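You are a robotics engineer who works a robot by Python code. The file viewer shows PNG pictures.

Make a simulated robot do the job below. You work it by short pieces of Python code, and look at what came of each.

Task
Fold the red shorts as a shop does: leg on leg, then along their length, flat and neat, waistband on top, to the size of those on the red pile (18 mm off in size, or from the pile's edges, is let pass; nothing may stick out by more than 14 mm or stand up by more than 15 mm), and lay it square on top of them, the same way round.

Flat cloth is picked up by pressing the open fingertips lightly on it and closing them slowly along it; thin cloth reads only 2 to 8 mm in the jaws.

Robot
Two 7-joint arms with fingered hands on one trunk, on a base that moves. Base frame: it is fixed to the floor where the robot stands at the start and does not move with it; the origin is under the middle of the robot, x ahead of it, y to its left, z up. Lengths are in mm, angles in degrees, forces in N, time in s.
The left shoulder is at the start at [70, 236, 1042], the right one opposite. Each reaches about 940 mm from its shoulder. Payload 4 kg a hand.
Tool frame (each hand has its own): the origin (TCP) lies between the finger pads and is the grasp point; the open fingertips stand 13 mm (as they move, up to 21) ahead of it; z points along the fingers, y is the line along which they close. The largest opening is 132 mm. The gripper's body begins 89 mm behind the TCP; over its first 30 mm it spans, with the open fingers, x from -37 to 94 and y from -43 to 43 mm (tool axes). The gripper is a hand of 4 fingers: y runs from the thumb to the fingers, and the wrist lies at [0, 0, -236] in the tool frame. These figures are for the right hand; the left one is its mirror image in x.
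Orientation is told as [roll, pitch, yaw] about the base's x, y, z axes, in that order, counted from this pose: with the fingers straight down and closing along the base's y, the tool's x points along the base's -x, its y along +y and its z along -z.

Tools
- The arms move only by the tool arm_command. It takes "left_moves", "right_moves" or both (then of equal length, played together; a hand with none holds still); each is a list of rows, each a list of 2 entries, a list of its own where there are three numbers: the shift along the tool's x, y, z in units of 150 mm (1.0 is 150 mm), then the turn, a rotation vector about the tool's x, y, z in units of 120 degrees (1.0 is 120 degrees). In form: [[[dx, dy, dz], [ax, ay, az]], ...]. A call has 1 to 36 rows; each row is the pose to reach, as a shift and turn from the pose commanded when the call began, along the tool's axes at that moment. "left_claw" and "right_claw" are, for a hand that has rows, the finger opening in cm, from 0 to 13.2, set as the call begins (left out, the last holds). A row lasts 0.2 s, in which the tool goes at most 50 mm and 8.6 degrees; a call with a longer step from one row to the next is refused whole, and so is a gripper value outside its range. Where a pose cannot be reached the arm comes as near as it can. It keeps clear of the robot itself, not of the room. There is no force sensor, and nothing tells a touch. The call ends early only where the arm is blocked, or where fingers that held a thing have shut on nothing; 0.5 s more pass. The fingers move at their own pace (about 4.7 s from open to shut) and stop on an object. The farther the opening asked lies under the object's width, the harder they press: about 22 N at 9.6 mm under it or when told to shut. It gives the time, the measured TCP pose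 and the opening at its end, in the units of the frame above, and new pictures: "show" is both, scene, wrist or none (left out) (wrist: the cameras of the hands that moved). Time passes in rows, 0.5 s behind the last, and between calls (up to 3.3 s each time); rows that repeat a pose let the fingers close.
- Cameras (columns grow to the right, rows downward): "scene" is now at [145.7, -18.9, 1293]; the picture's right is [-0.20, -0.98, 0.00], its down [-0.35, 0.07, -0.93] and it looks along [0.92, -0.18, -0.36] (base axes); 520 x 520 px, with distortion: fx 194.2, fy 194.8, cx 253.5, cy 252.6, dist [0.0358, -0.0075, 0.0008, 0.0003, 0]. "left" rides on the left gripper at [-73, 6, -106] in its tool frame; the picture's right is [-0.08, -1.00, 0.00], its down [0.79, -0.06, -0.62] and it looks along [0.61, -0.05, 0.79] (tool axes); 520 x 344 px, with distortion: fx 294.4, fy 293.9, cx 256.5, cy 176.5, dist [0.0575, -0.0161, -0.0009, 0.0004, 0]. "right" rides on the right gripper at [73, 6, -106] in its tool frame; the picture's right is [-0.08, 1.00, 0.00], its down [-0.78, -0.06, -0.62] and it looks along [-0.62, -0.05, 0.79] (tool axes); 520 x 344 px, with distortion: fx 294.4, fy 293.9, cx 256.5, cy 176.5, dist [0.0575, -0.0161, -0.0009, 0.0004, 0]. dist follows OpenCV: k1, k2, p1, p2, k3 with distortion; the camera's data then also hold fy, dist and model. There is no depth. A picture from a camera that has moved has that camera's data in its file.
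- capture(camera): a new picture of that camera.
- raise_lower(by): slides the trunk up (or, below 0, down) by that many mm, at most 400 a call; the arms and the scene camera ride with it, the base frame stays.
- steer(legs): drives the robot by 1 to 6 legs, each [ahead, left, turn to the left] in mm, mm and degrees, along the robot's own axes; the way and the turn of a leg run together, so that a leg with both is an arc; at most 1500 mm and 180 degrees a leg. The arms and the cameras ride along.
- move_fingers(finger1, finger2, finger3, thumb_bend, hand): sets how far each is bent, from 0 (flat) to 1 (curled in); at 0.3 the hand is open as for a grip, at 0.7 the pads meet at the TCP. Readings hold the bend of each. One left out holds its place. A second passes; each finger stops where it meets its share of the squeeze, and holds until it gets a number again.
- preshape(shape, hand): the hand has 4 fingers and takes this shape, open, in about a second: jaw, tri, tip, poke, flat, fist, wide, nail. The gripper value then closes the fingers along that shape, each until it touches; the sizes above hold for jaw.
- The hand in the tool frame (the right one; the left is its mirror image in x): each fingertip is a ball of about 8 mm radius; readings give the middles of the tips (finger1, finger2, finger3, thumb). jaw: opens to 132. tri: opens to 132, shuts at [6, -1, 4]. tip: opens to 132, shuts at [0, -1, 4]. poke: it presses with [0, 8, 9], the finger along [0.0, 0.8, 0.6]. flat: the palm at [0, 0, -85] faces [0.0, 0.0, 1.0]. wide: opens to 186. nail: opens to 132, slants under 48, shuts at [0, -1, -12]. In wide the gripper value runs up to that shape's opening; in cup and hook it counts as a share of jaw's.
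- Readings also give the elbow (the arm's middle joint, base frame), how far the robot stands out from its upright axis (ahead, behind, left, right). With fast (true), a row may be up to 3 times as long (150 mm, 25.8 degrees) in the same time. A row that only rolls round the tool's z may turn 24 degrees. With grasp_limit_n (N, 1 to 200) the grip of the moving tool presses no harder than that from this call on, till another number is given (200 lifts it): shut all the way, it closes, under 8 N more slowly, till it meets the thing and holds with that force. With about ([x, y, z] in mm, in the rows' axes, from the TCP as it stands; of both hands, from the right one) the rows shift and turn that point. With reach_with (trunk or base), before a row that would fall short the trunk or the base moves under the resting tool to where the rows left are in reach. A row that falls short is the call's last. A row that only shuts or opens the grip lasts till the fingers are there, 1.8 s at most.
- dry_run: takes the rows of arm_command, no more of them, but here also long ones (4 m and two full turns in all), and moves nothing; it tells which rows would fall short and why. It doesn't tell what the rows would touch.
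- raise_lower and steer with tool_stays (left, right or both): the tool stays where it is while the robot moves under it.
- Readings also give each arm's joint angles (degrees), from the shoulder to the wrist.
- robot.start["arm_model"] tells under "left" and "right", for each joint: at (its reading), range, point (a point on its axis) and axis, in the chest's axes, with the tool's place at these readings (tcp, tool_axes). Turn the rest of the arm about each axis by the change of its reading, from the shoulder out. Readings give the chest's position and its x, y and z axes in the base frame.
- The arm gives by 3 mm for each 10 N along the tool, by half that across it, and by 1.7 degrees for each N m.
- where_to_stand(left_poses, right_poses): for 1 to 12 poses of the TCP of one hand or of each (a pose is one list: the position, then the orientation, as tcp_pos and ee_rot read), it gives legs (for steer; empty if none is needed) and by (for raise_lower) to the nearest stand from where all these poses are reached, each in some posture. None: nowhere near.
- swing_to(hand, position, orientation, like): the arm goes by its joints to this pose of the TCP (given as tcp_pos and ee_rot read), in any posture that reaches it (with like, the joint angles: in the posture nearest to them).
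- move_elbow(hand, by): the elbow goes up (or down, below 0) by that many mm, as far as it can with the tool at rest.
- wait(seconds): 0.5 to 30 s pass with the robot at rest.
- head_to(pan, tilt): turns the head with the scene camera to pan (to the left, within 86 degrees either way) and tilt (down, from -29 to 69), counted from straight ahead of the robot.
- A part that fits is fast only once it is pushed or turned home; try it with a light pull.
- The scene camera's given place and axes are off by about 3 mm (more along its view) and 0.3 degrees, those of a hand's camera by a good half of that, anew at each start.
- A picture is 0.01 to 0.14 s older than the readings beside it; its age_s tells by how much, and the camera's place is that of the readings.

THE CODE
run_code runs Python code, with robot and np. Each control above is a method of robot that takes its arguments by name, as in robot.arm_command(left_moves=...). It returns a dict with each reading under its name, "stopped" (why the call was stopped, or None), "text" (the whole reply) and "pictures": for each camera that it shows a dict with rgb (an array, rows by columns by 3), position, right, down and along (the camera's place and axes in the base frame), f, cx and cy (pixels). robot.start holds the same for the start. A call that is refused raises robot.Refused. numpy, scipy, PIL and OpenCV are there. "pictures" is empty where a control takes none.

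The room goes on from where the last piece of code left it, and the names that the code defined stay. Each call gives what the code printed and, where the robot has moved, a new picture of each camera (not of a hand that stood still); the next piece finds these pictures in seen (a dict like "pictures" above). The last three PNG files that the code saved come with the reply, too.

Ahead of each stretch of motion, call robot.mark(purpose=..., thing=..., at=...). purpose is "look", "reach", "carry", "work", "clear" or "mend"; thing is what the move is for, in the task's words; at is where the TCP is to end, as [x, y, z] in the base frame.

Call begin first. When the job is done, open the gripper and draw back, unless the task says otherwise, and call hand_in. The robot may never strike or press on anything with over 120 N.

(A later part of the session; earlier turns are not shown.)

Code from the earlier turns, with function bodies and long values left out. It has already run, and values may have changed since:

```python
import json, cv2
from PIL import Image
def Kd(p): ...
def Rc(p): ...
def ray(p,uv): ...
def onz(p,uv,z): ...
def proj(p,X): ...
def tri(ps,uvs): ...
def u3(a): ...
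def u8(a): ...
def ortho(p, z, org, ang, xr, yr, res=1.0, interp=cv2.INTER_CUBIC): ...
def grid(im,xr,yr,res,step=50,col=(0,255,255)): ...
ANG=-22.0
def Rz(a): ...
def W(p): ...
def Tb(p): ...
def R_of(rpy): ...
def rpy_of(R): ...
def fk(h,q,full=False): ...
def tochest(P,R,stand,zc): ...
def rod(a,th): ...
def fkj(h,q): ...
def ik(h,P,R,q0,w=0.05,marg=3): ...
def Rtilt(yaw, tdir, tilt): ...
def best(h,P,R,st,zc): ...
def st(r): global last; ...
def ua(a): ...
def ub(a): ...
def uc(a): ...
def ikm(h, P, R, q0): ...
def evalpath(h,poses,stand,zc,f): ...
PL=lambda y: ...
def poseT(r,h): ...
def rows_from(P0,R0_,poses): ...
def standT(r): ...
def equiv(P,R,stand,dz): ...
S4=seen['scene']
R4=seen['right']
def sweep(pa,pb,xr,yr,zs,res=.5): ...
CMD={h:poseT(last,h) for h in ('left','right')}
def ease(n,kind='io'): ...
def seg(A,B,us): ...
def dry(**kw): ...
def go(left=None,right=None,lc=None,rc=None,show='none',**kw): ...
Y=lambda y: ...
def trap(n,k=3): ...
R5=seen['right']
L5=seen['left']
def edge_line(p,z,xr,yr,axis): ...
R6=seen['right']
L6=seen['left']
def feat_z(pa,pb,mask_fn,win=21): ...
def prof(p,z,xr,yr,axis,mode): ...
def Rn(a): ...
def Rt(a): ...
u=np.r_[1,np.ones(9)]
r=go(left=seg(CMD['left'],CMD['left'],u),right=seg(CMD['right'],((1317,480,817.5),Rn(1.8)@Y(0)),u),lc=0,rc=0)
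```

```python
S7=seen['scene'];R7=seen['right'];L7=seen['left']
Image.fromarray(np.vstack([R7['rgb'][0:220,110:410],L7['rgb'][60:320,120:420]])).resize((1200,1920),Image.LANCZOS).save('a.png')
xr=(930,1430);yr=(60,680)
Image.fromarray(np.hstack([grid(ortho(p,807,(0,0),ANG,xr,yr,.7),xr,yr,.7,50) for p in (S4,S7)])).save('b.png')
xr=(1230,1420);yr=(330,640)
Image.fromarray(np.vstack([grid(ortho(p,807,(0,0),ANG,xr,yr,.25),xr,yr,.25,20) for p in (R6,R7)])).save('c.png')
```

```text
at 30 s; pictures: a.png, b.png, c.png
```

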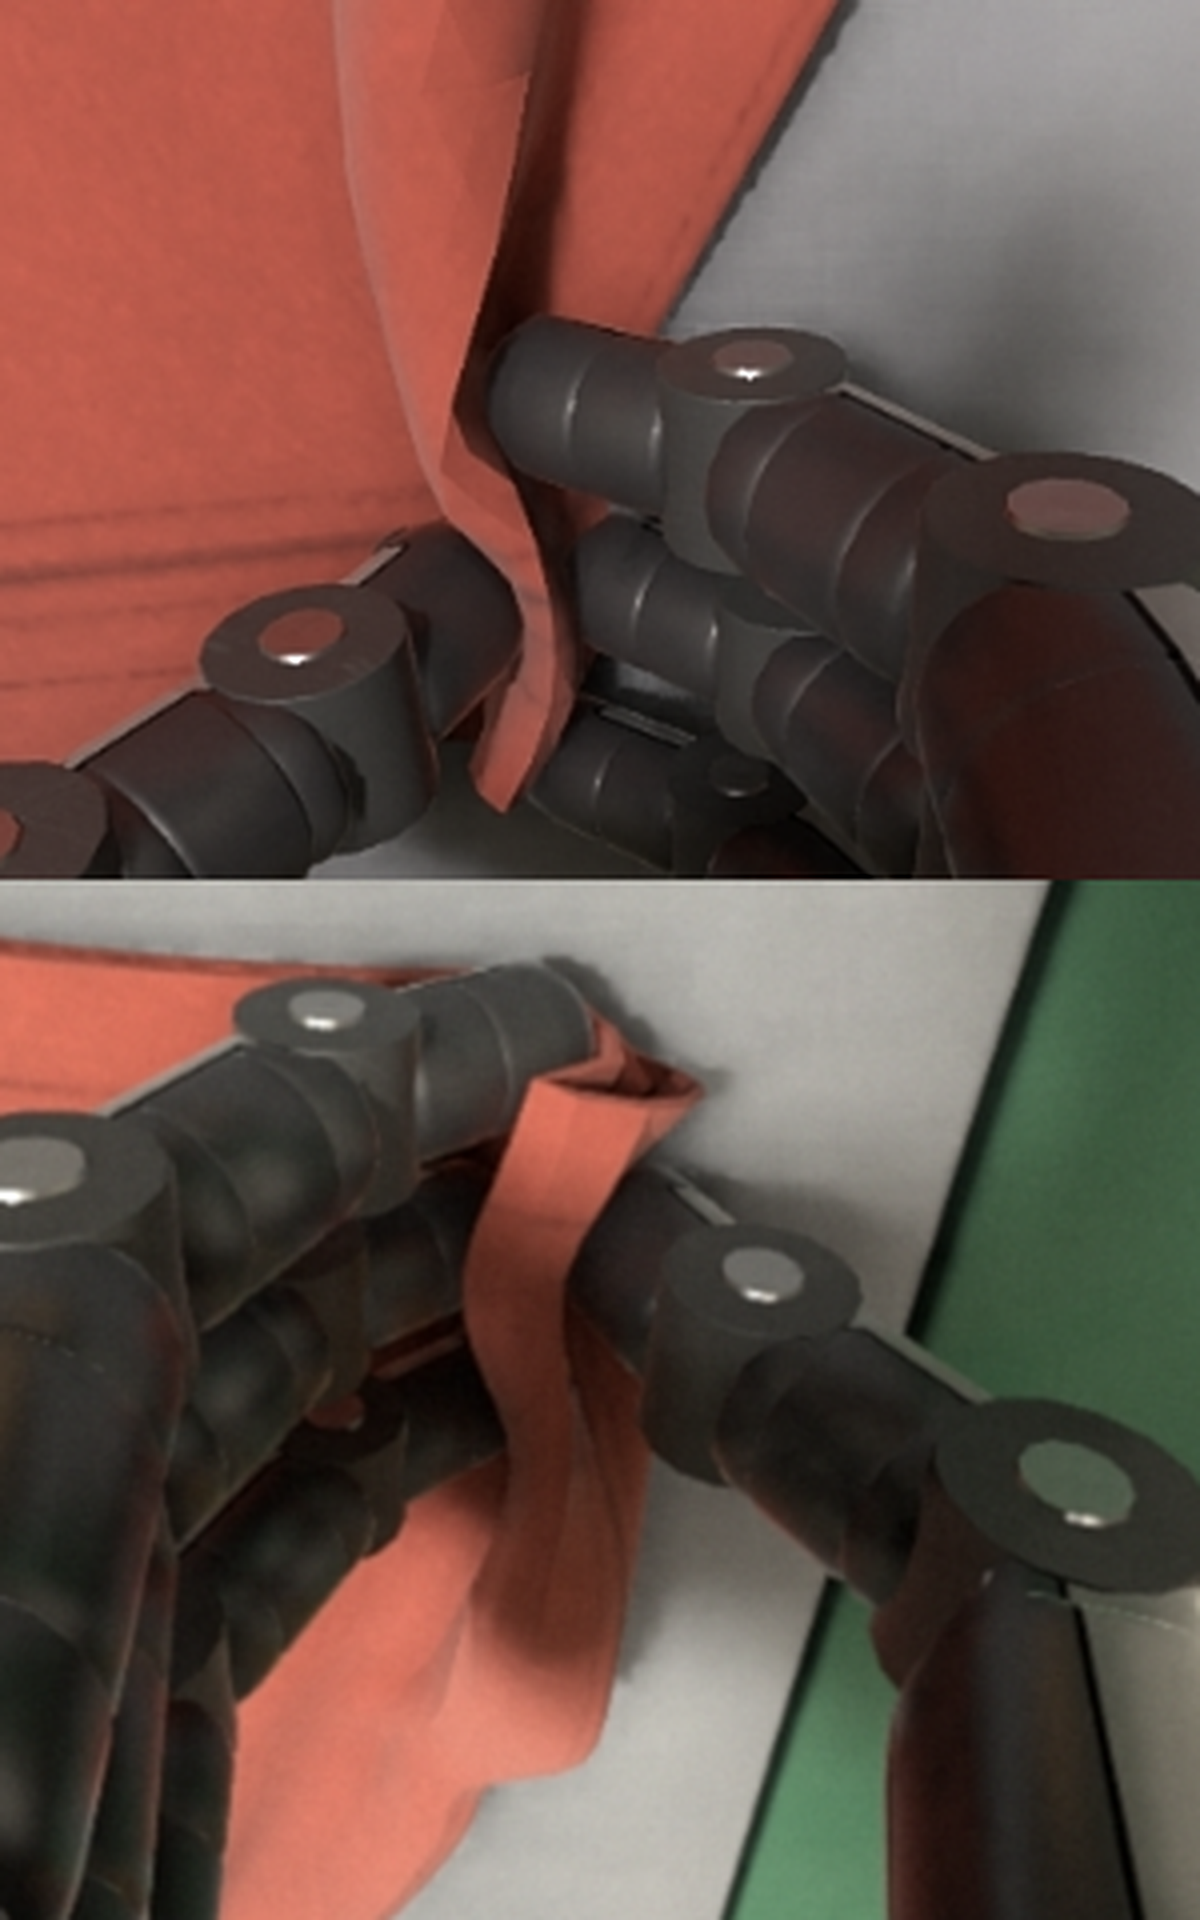

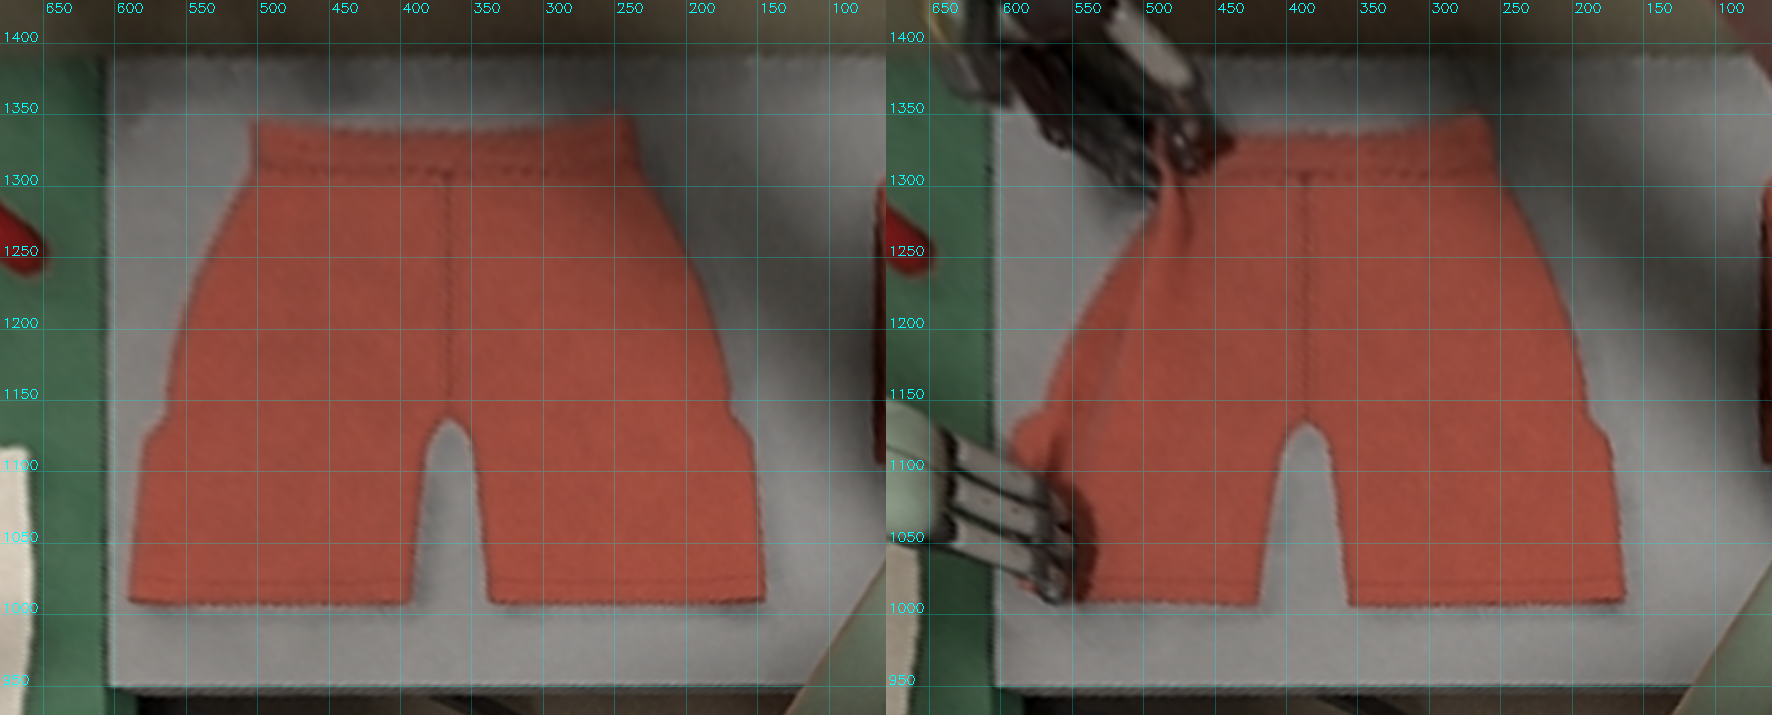

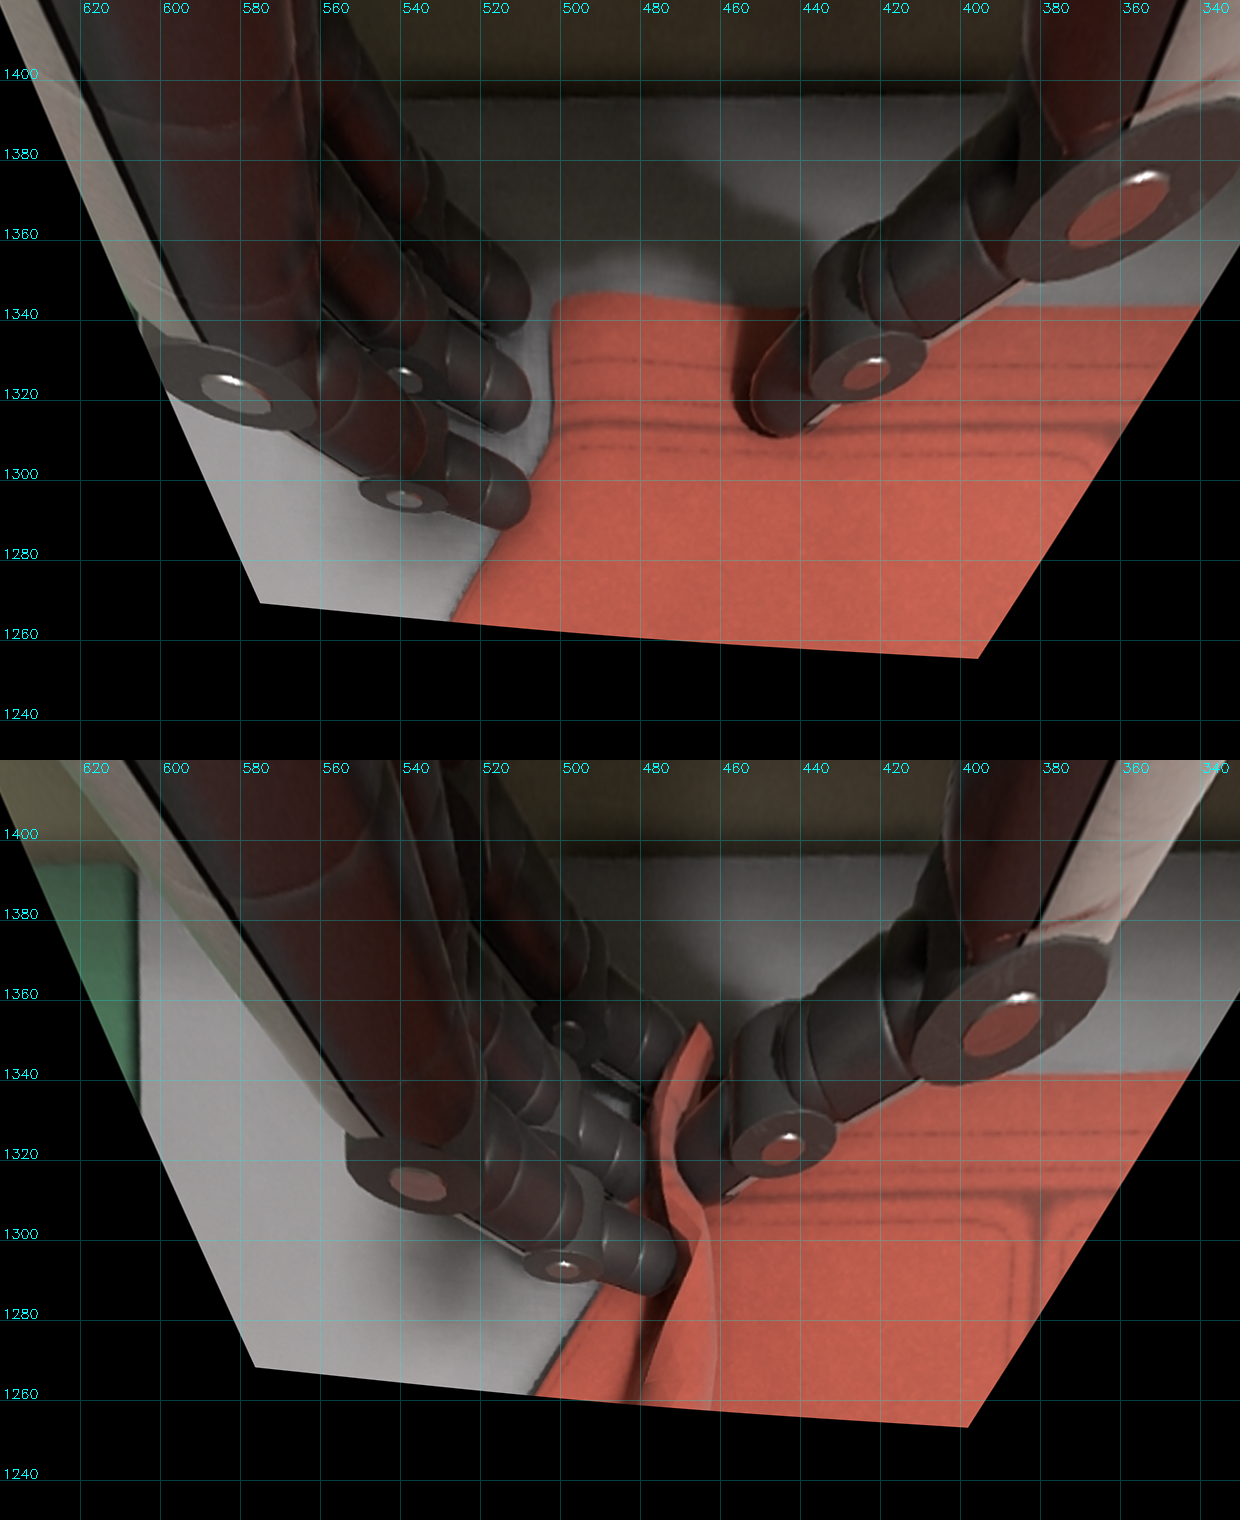

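```python
ph=np.linspace(0,np.pi,2001);ex=2/1.45
cx=np.sign(np.cos(ph))*np.abs(np.cos(ph))**ex;cz=np.abs(np.sin(ph))**ex
sl=np.r_[0,np.cumsum(np.hypot(np.diff(cx),np.diff(cz)))];sl/=sl[-1]
def arcpose(u,n,t0,t1,z0,z1,H,R0_,R1_):
    x=np.interp(u,sl,cx);z=np.interp(u,sl,cz)
    return (np.array([n,(t0+t1)/2+(t0-t1)/2*x,z0+(z1-z0)*u+H*z]),seg(((0,0,0),R0_),((0,0,0),R1_),[u])[0][1])
FL=lambda u:arcpose(u,1040,560.5,210,818,826,158,Rn(-2.2)@Y(180),Y(180))
FR=lambda u:arcpose(u,1317,480,296,820,827,82,Rn(1.8)@Y(0),Y(0))
us=trap(28,4)*.94
Lp=[FL(u) for u in us];Rp=[FR(u) for u in us]
print(Lp[-1][0],Rp[-1][0]);dry(left=Lp,right=Rp)
robot.mark(purpose='work',thing='red shorts',at=W(Lp[-1][0]).tolist())
r=go(left=Lp,right=Rp)
```

```text
[1040.   219.2  852.1] [1317.   300.8  840.4]
every row is in reach
left fingertips at the last pose, as now bent (base frame): [[1026.0, -173.0, 852.0], [1041.0, -198.0, 847.0], [1066.0, -199.0, 849.0], [1048.0, -182.0, 850.0]]
right fingertips at the last pose, as now bent (base frame): [[1312.0, -207.0, 837.0], [1335.0, -211.0, 835.0], [1354.0, -226.0, 838.0], [1328.0, -229.0, 838.0]]
t 37.1 stopped None base [676.1, -241.3, 34.9] [717.3  29.5] chest z 1112.8
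  left T [1039.2  218.5  853. ] rpyT [  0.1   0.  179.9] open 0.0 q [117, -17, -101, 99, -66, 22, 61]
  right T [1317.   300.4  840.5] rpyT [0.1 0.2 0. ] open 0.3 q [120, 48, -129, 94, -73, 18, 99]
    left meas-cmd [-0.8 -0.7  0.9] tips [[-23.0, -6.5, 0.0], [0.3, 14.5, 6.8], [22.7, -4.3, 1.2], [-0.5, -2.8, 2.2]]
    right meas-cmd [-0.  -0.4  0.1] tips [[22.6, -3.6, 2.5], [-0.3, 5.6, 7.0], [-23.0, -5.5, 2.5], [-0.1, -14.3, 3.6]]
at 37 s; pictures: scene, right, left
```

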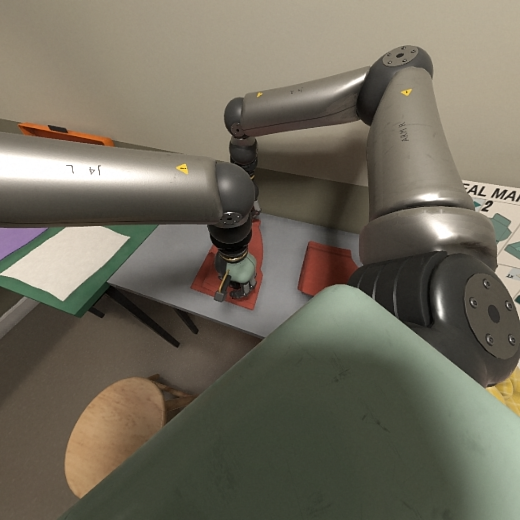

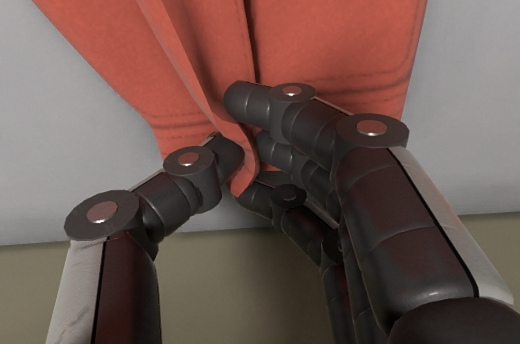

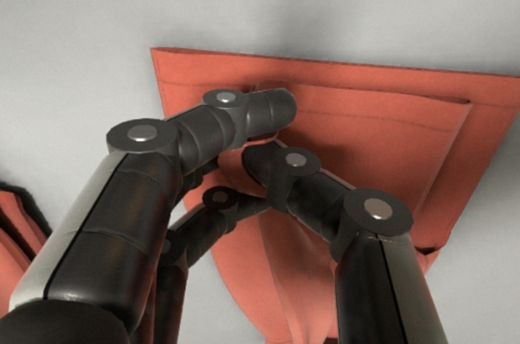

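```python
S8=seen['scene'];R8=seen['right'];L8=seen['left']
def up(p,k=3,flip=True,box=None):
    I=p['rgb'] if box is None else p['rgb'][box[1]:box[3],box[0]:box[2]]
    if flip:I=I[::-1,::-1]
    return np.array(Image.fromarray(I).resize((I.shape[1]*k,I.shape[0]*k),Image.LANCZOS))
Image.fromarray(np.vstack([up(R8),up(L8)])).save('a.png')
xr=(960,1410);yr=(100,450)
Image.fromarray(np.hstack([grid(ortho(p,808,(0,0),ANG,xr,yr,.55),xr,yr,.55,50) for p in (S8,L8,R8)])).save('b.png')
Image.fromarray(up(S8,8,False,(170,190,330,330))).save('c.png')
```

```text
at 37 s; pictures: b.png, c.png
```

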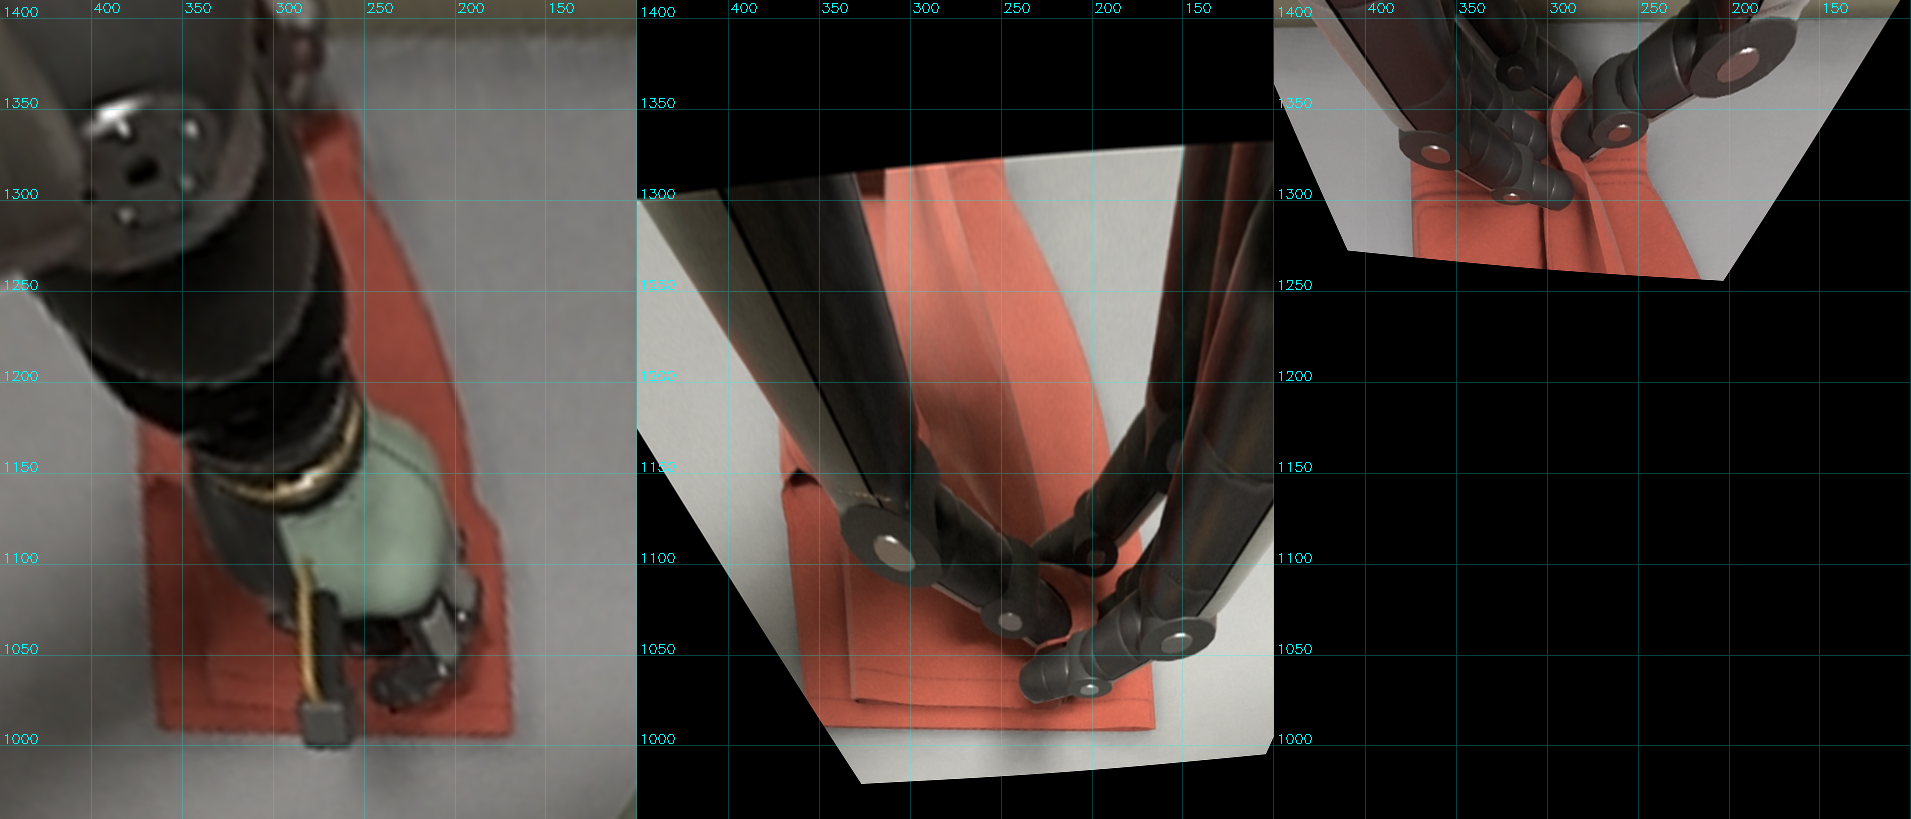

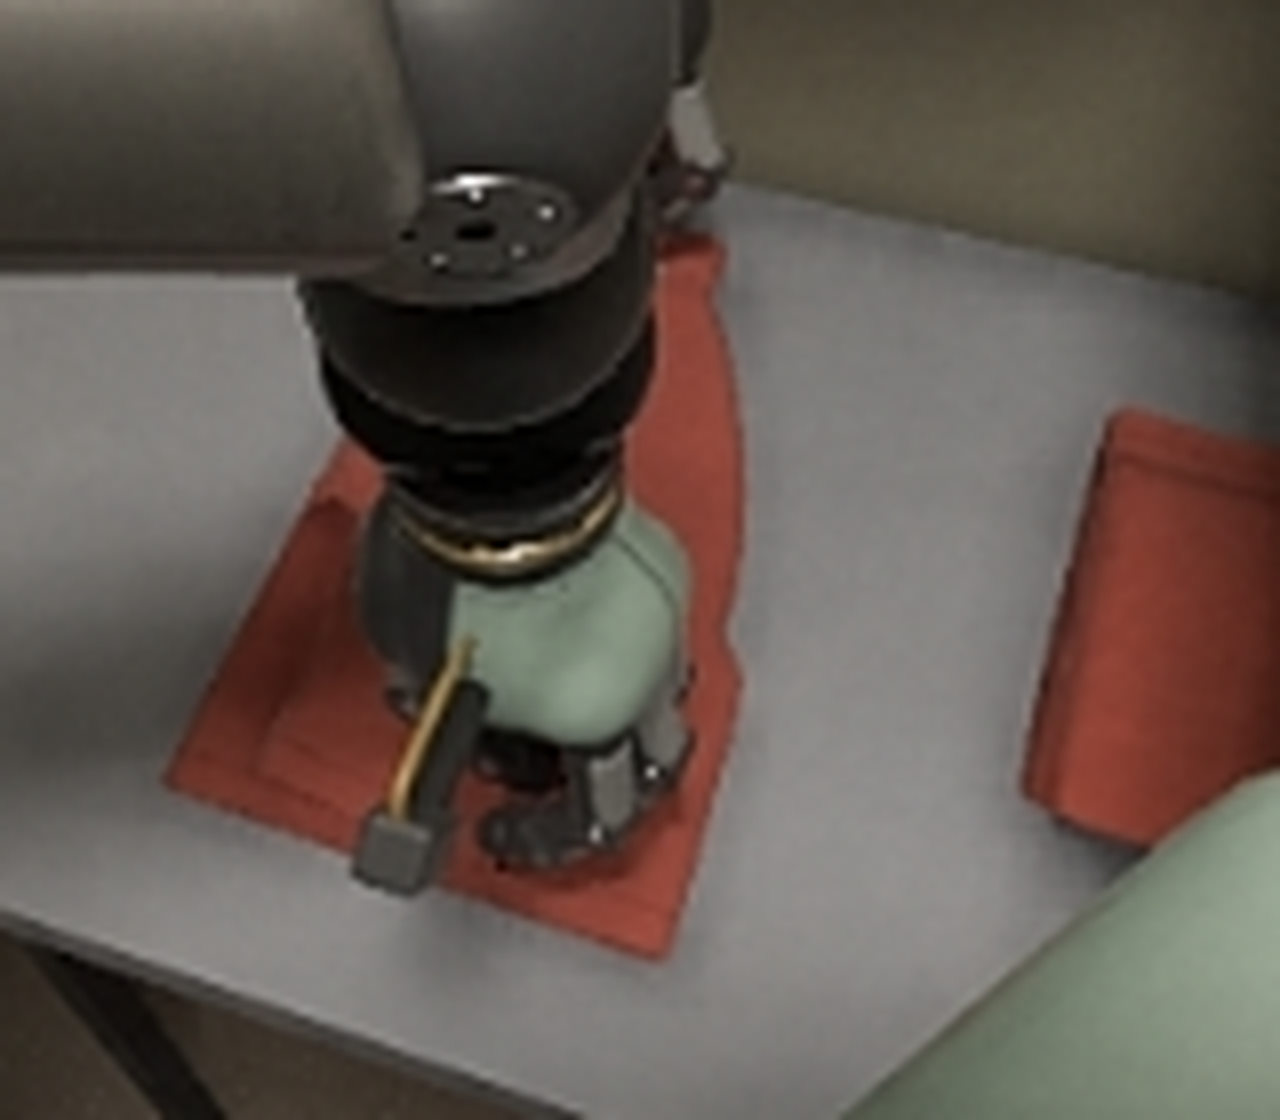

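```python
Image.fromarray(up(L8)).save('a.png')
Image.fromarray(up(R8)).save('b.png')
I=up(L8,8,True,(370,60,520,300)).astype(float);I=np.clip((I-I.min())/(I.max()-I.min())*300,0,255)
Image.fromarray(I.astype(np.uint8)).resize((900,1440)).save('c.png')
```

```text
at 37 s; pictures: a.png, b.png, c.png
```

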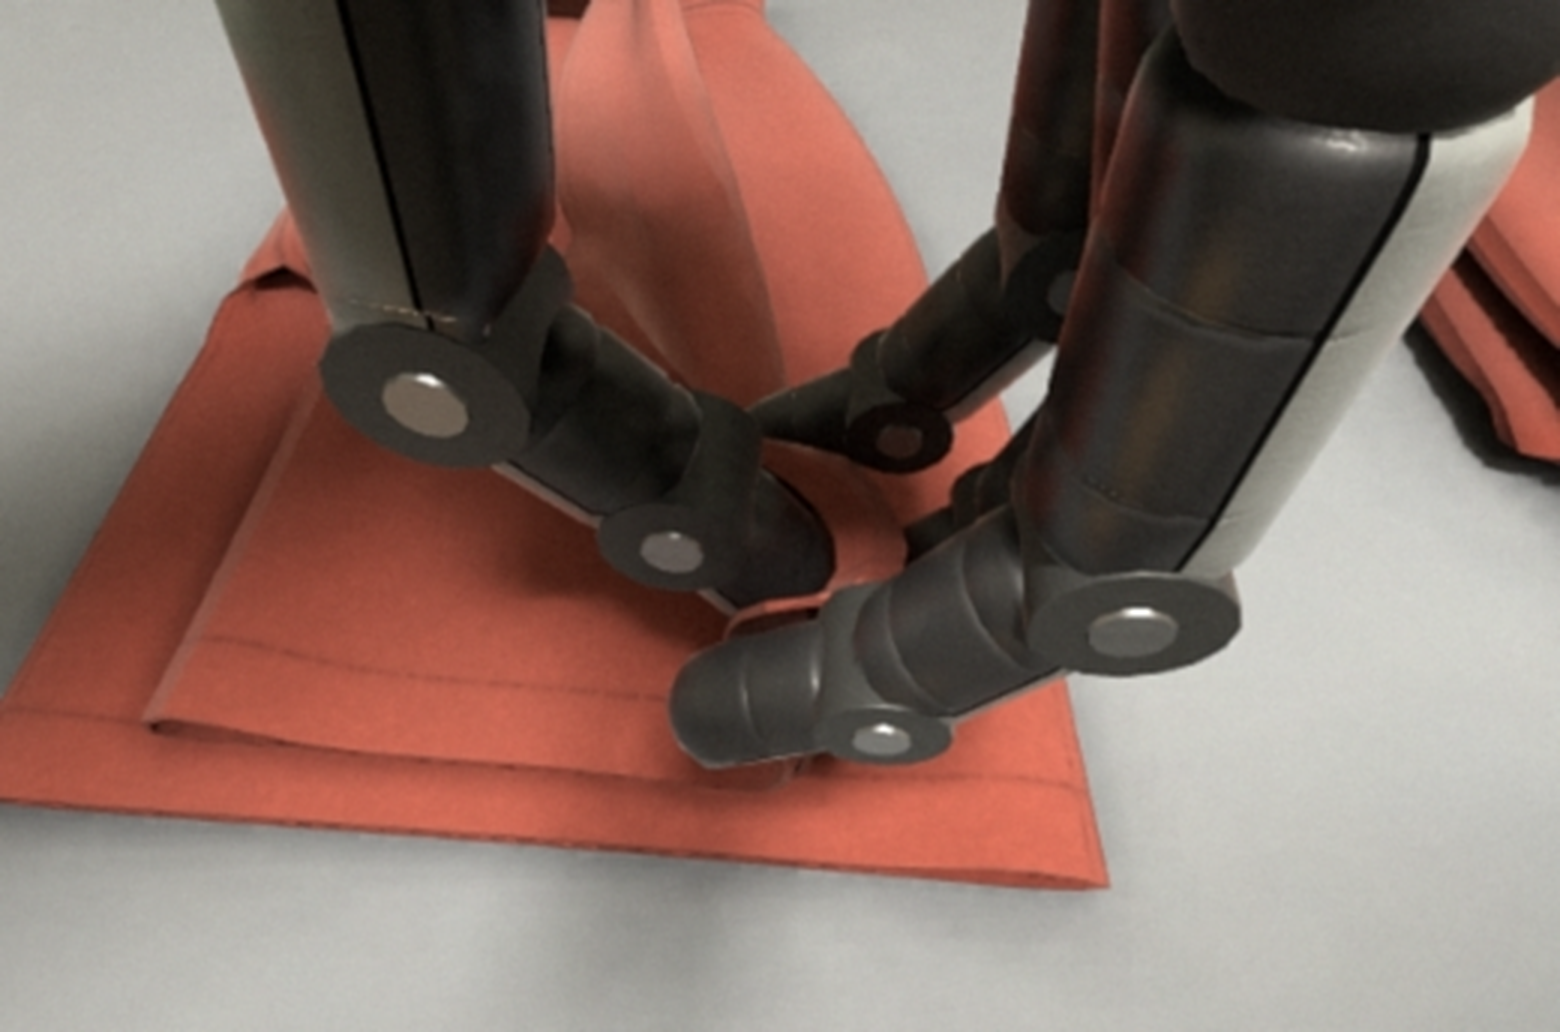

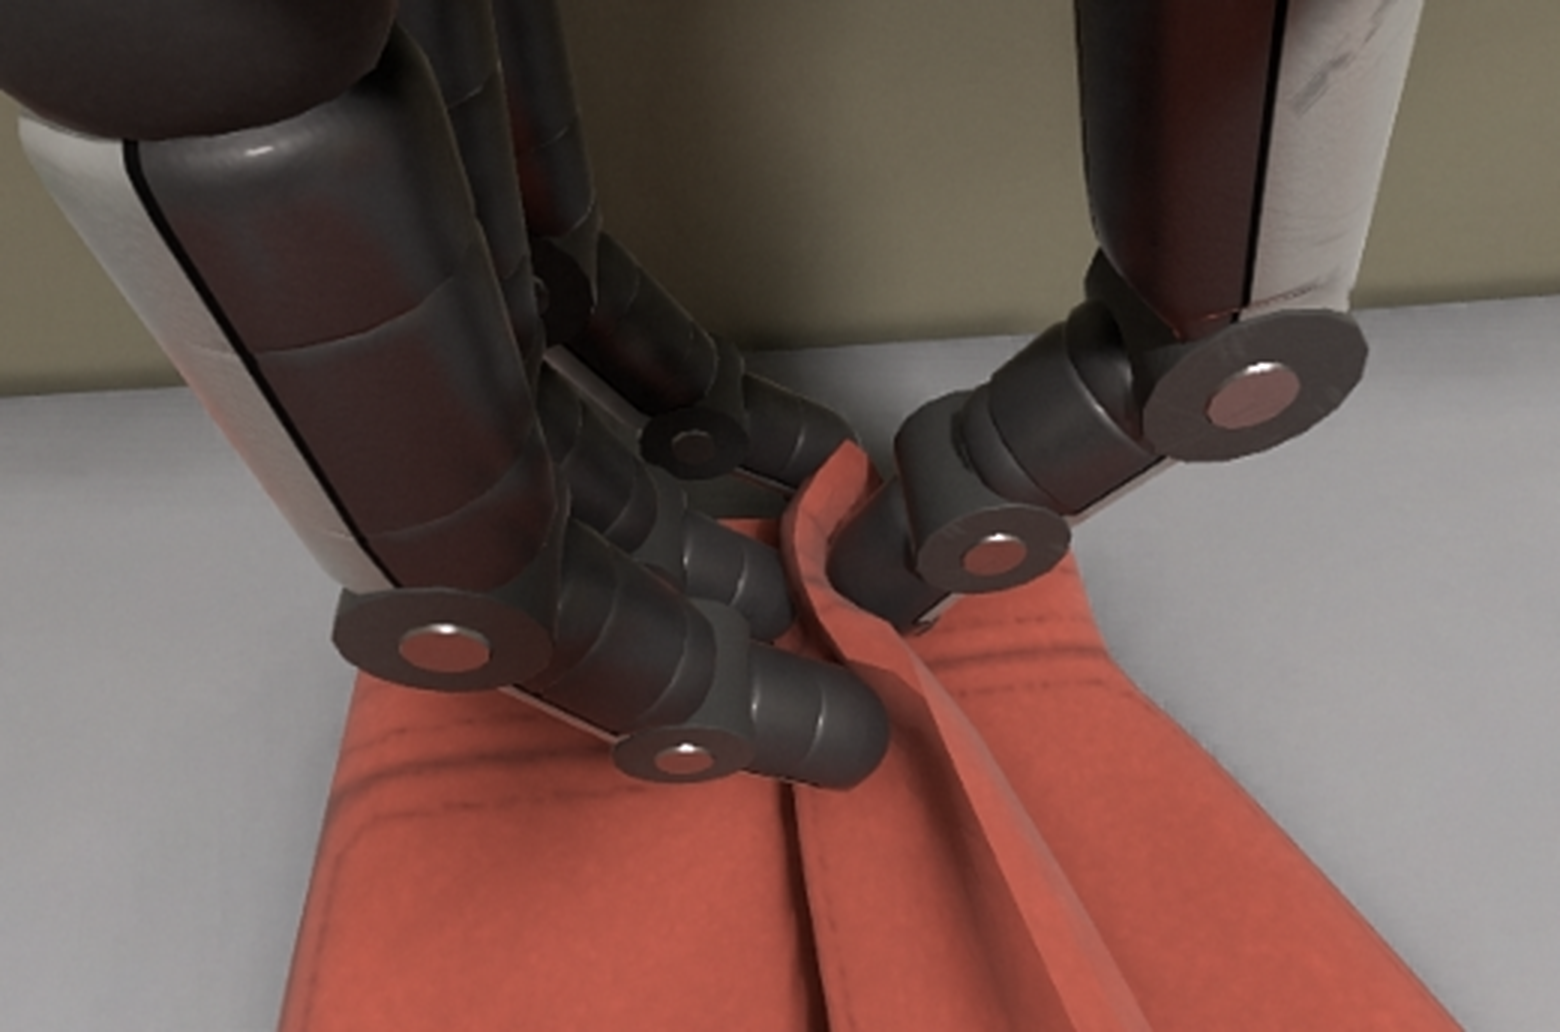

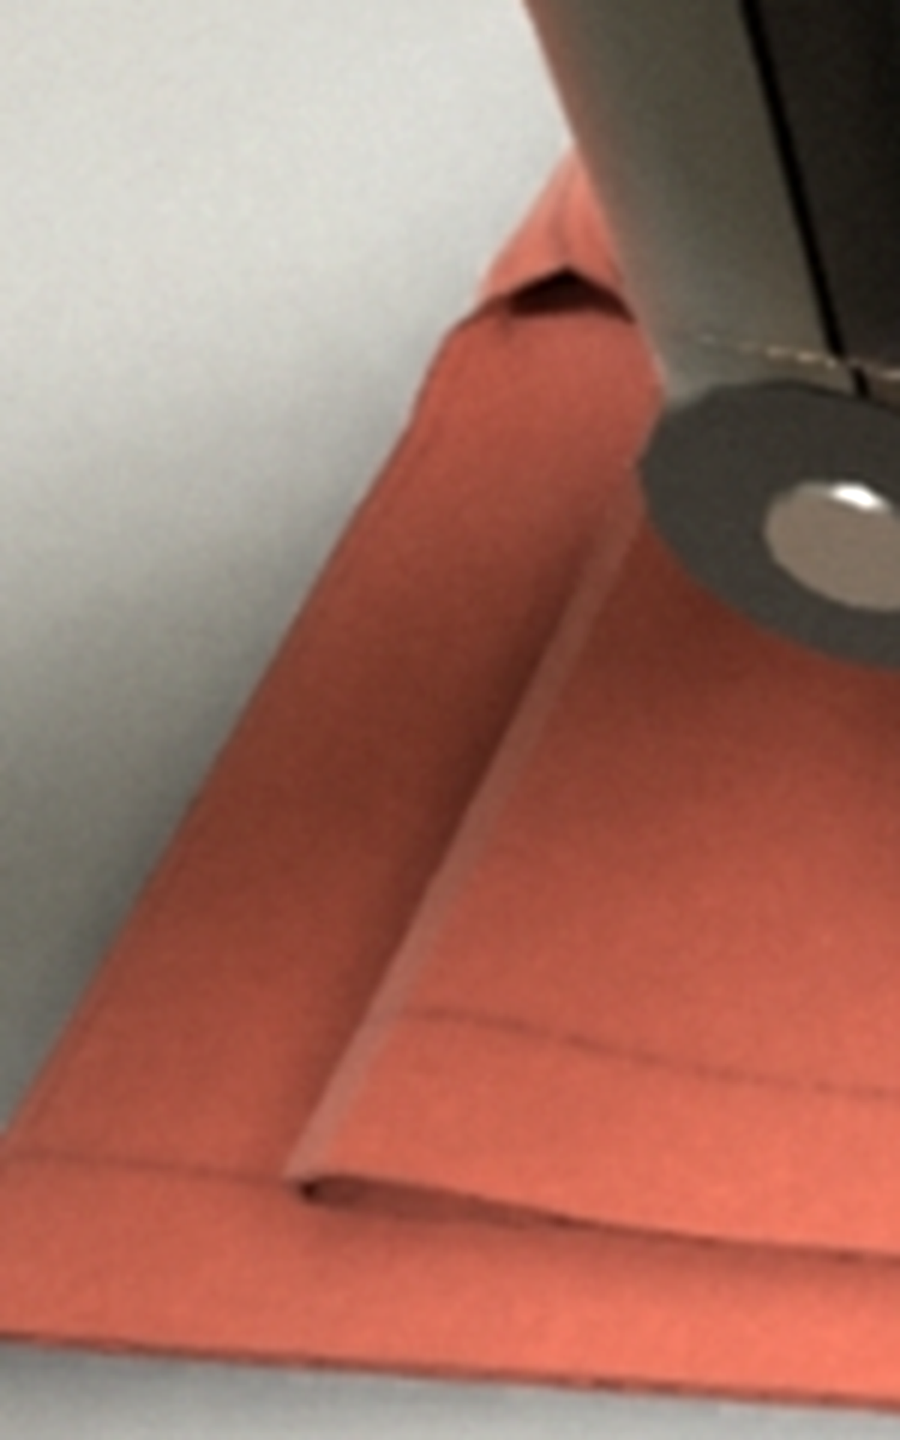

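```python
AL=((1039,386,982),Y(180));AR=((1317,383,897),Y(0))
EL=((1039,226,828),Y(180));ER=((1317,302,829),Y(0))
u1=trap(13,3);u2=trap(17,3)
Lp=seg(CMD['left'],AL,u1)+[AL]*2+seg(AL,EL,u2)
Rp=seg(CMD['right'],AR,u1)+[AR]*2+seg(AR,ER,u2)
dry(left=Lp,right=Rp)
robot.mark(purpose='mend',thing='red shorts',at=W(EL[0]).tolist())
r=go(left=Lp,right=Rp)
```

```text
every row is in reach
left fingertips at the last pose, as now bent (base frame): [[1028.0, -166.0, 828.0], [1042.0, -193.0, 821.0], [1070.0, -185.0, 827.0], [1048.0, -178.0, 826.0]]
right fingertips at the last pose, as now bent (base frame): [[1311.0, -209.0, 826.0], [1336.0, -208.0, 822.0], [1353.0, -228.0, 827.0], [1329.0, -227.0, 826.0]]
t 43.8 stopped None base [676.1, -241.3, 34.9] [717.3  29.5] chest z 1111.9
  left T [1038.3  224.9  828.7] rpyT [ -0.2  -0.3 179.9] open 0.0 q [116, -18, -105, 99, -64, 21, 61]
  right T [1317.4  302.2  829. ] rpyT [0.2 0.2 0. ] open 0.3 q [118, 48, -128, 94, -72, 18, 99]
    left meas-cmd [-0.7 -1.1  0.7] tips [[-23.0, -6.5, 0.0], [0.3, 14.7, 7.5], [23.1, -4.5, -0.5], [0.7, -2.0, 2.2]]
    right meas-cmd [0.4 0.2 0. ] tips [[22.6, -3.6, 2.5], [-0.3, 5.6, 7.0], [-23.0, -5.5, 2.5], [-0.1, -14.3, 3.6]]
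at 44 s; pictures: scene, right, left
```

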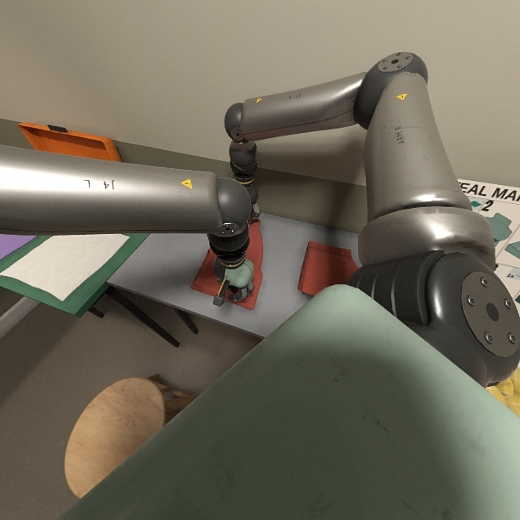

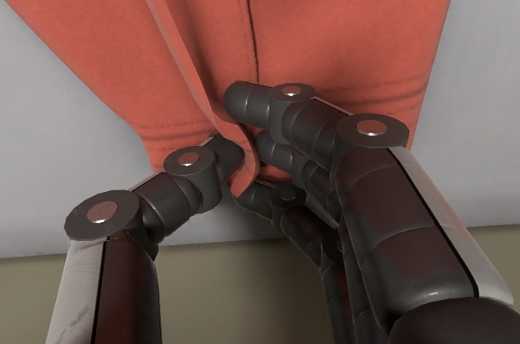

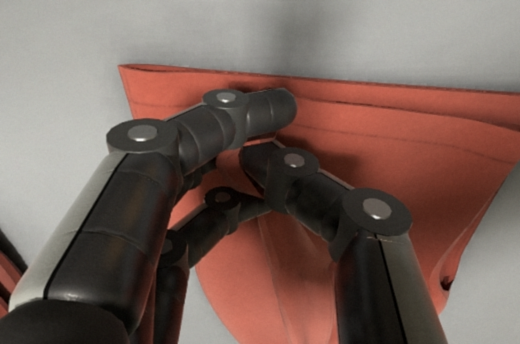

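```python
S9=seen['scene'];R9=seen['right'];L9=seen['left']
Image.fromarray(up(L9)).save('a.png')
xr=(960,1410);yr=(100,450)
Image.fromarray(np.hstack([grid(ortho(p,809,(0,0),ANG,xr,yr,.55),xr,yr,.55,50) for p in (S9,L9,R9)])).save('b.png')
Image.fromarray(up(S9,8,False,(170,190,330,330))).save('c.png')
```

```text
at 44 s; pictures: a.png, b.png, c.png
```

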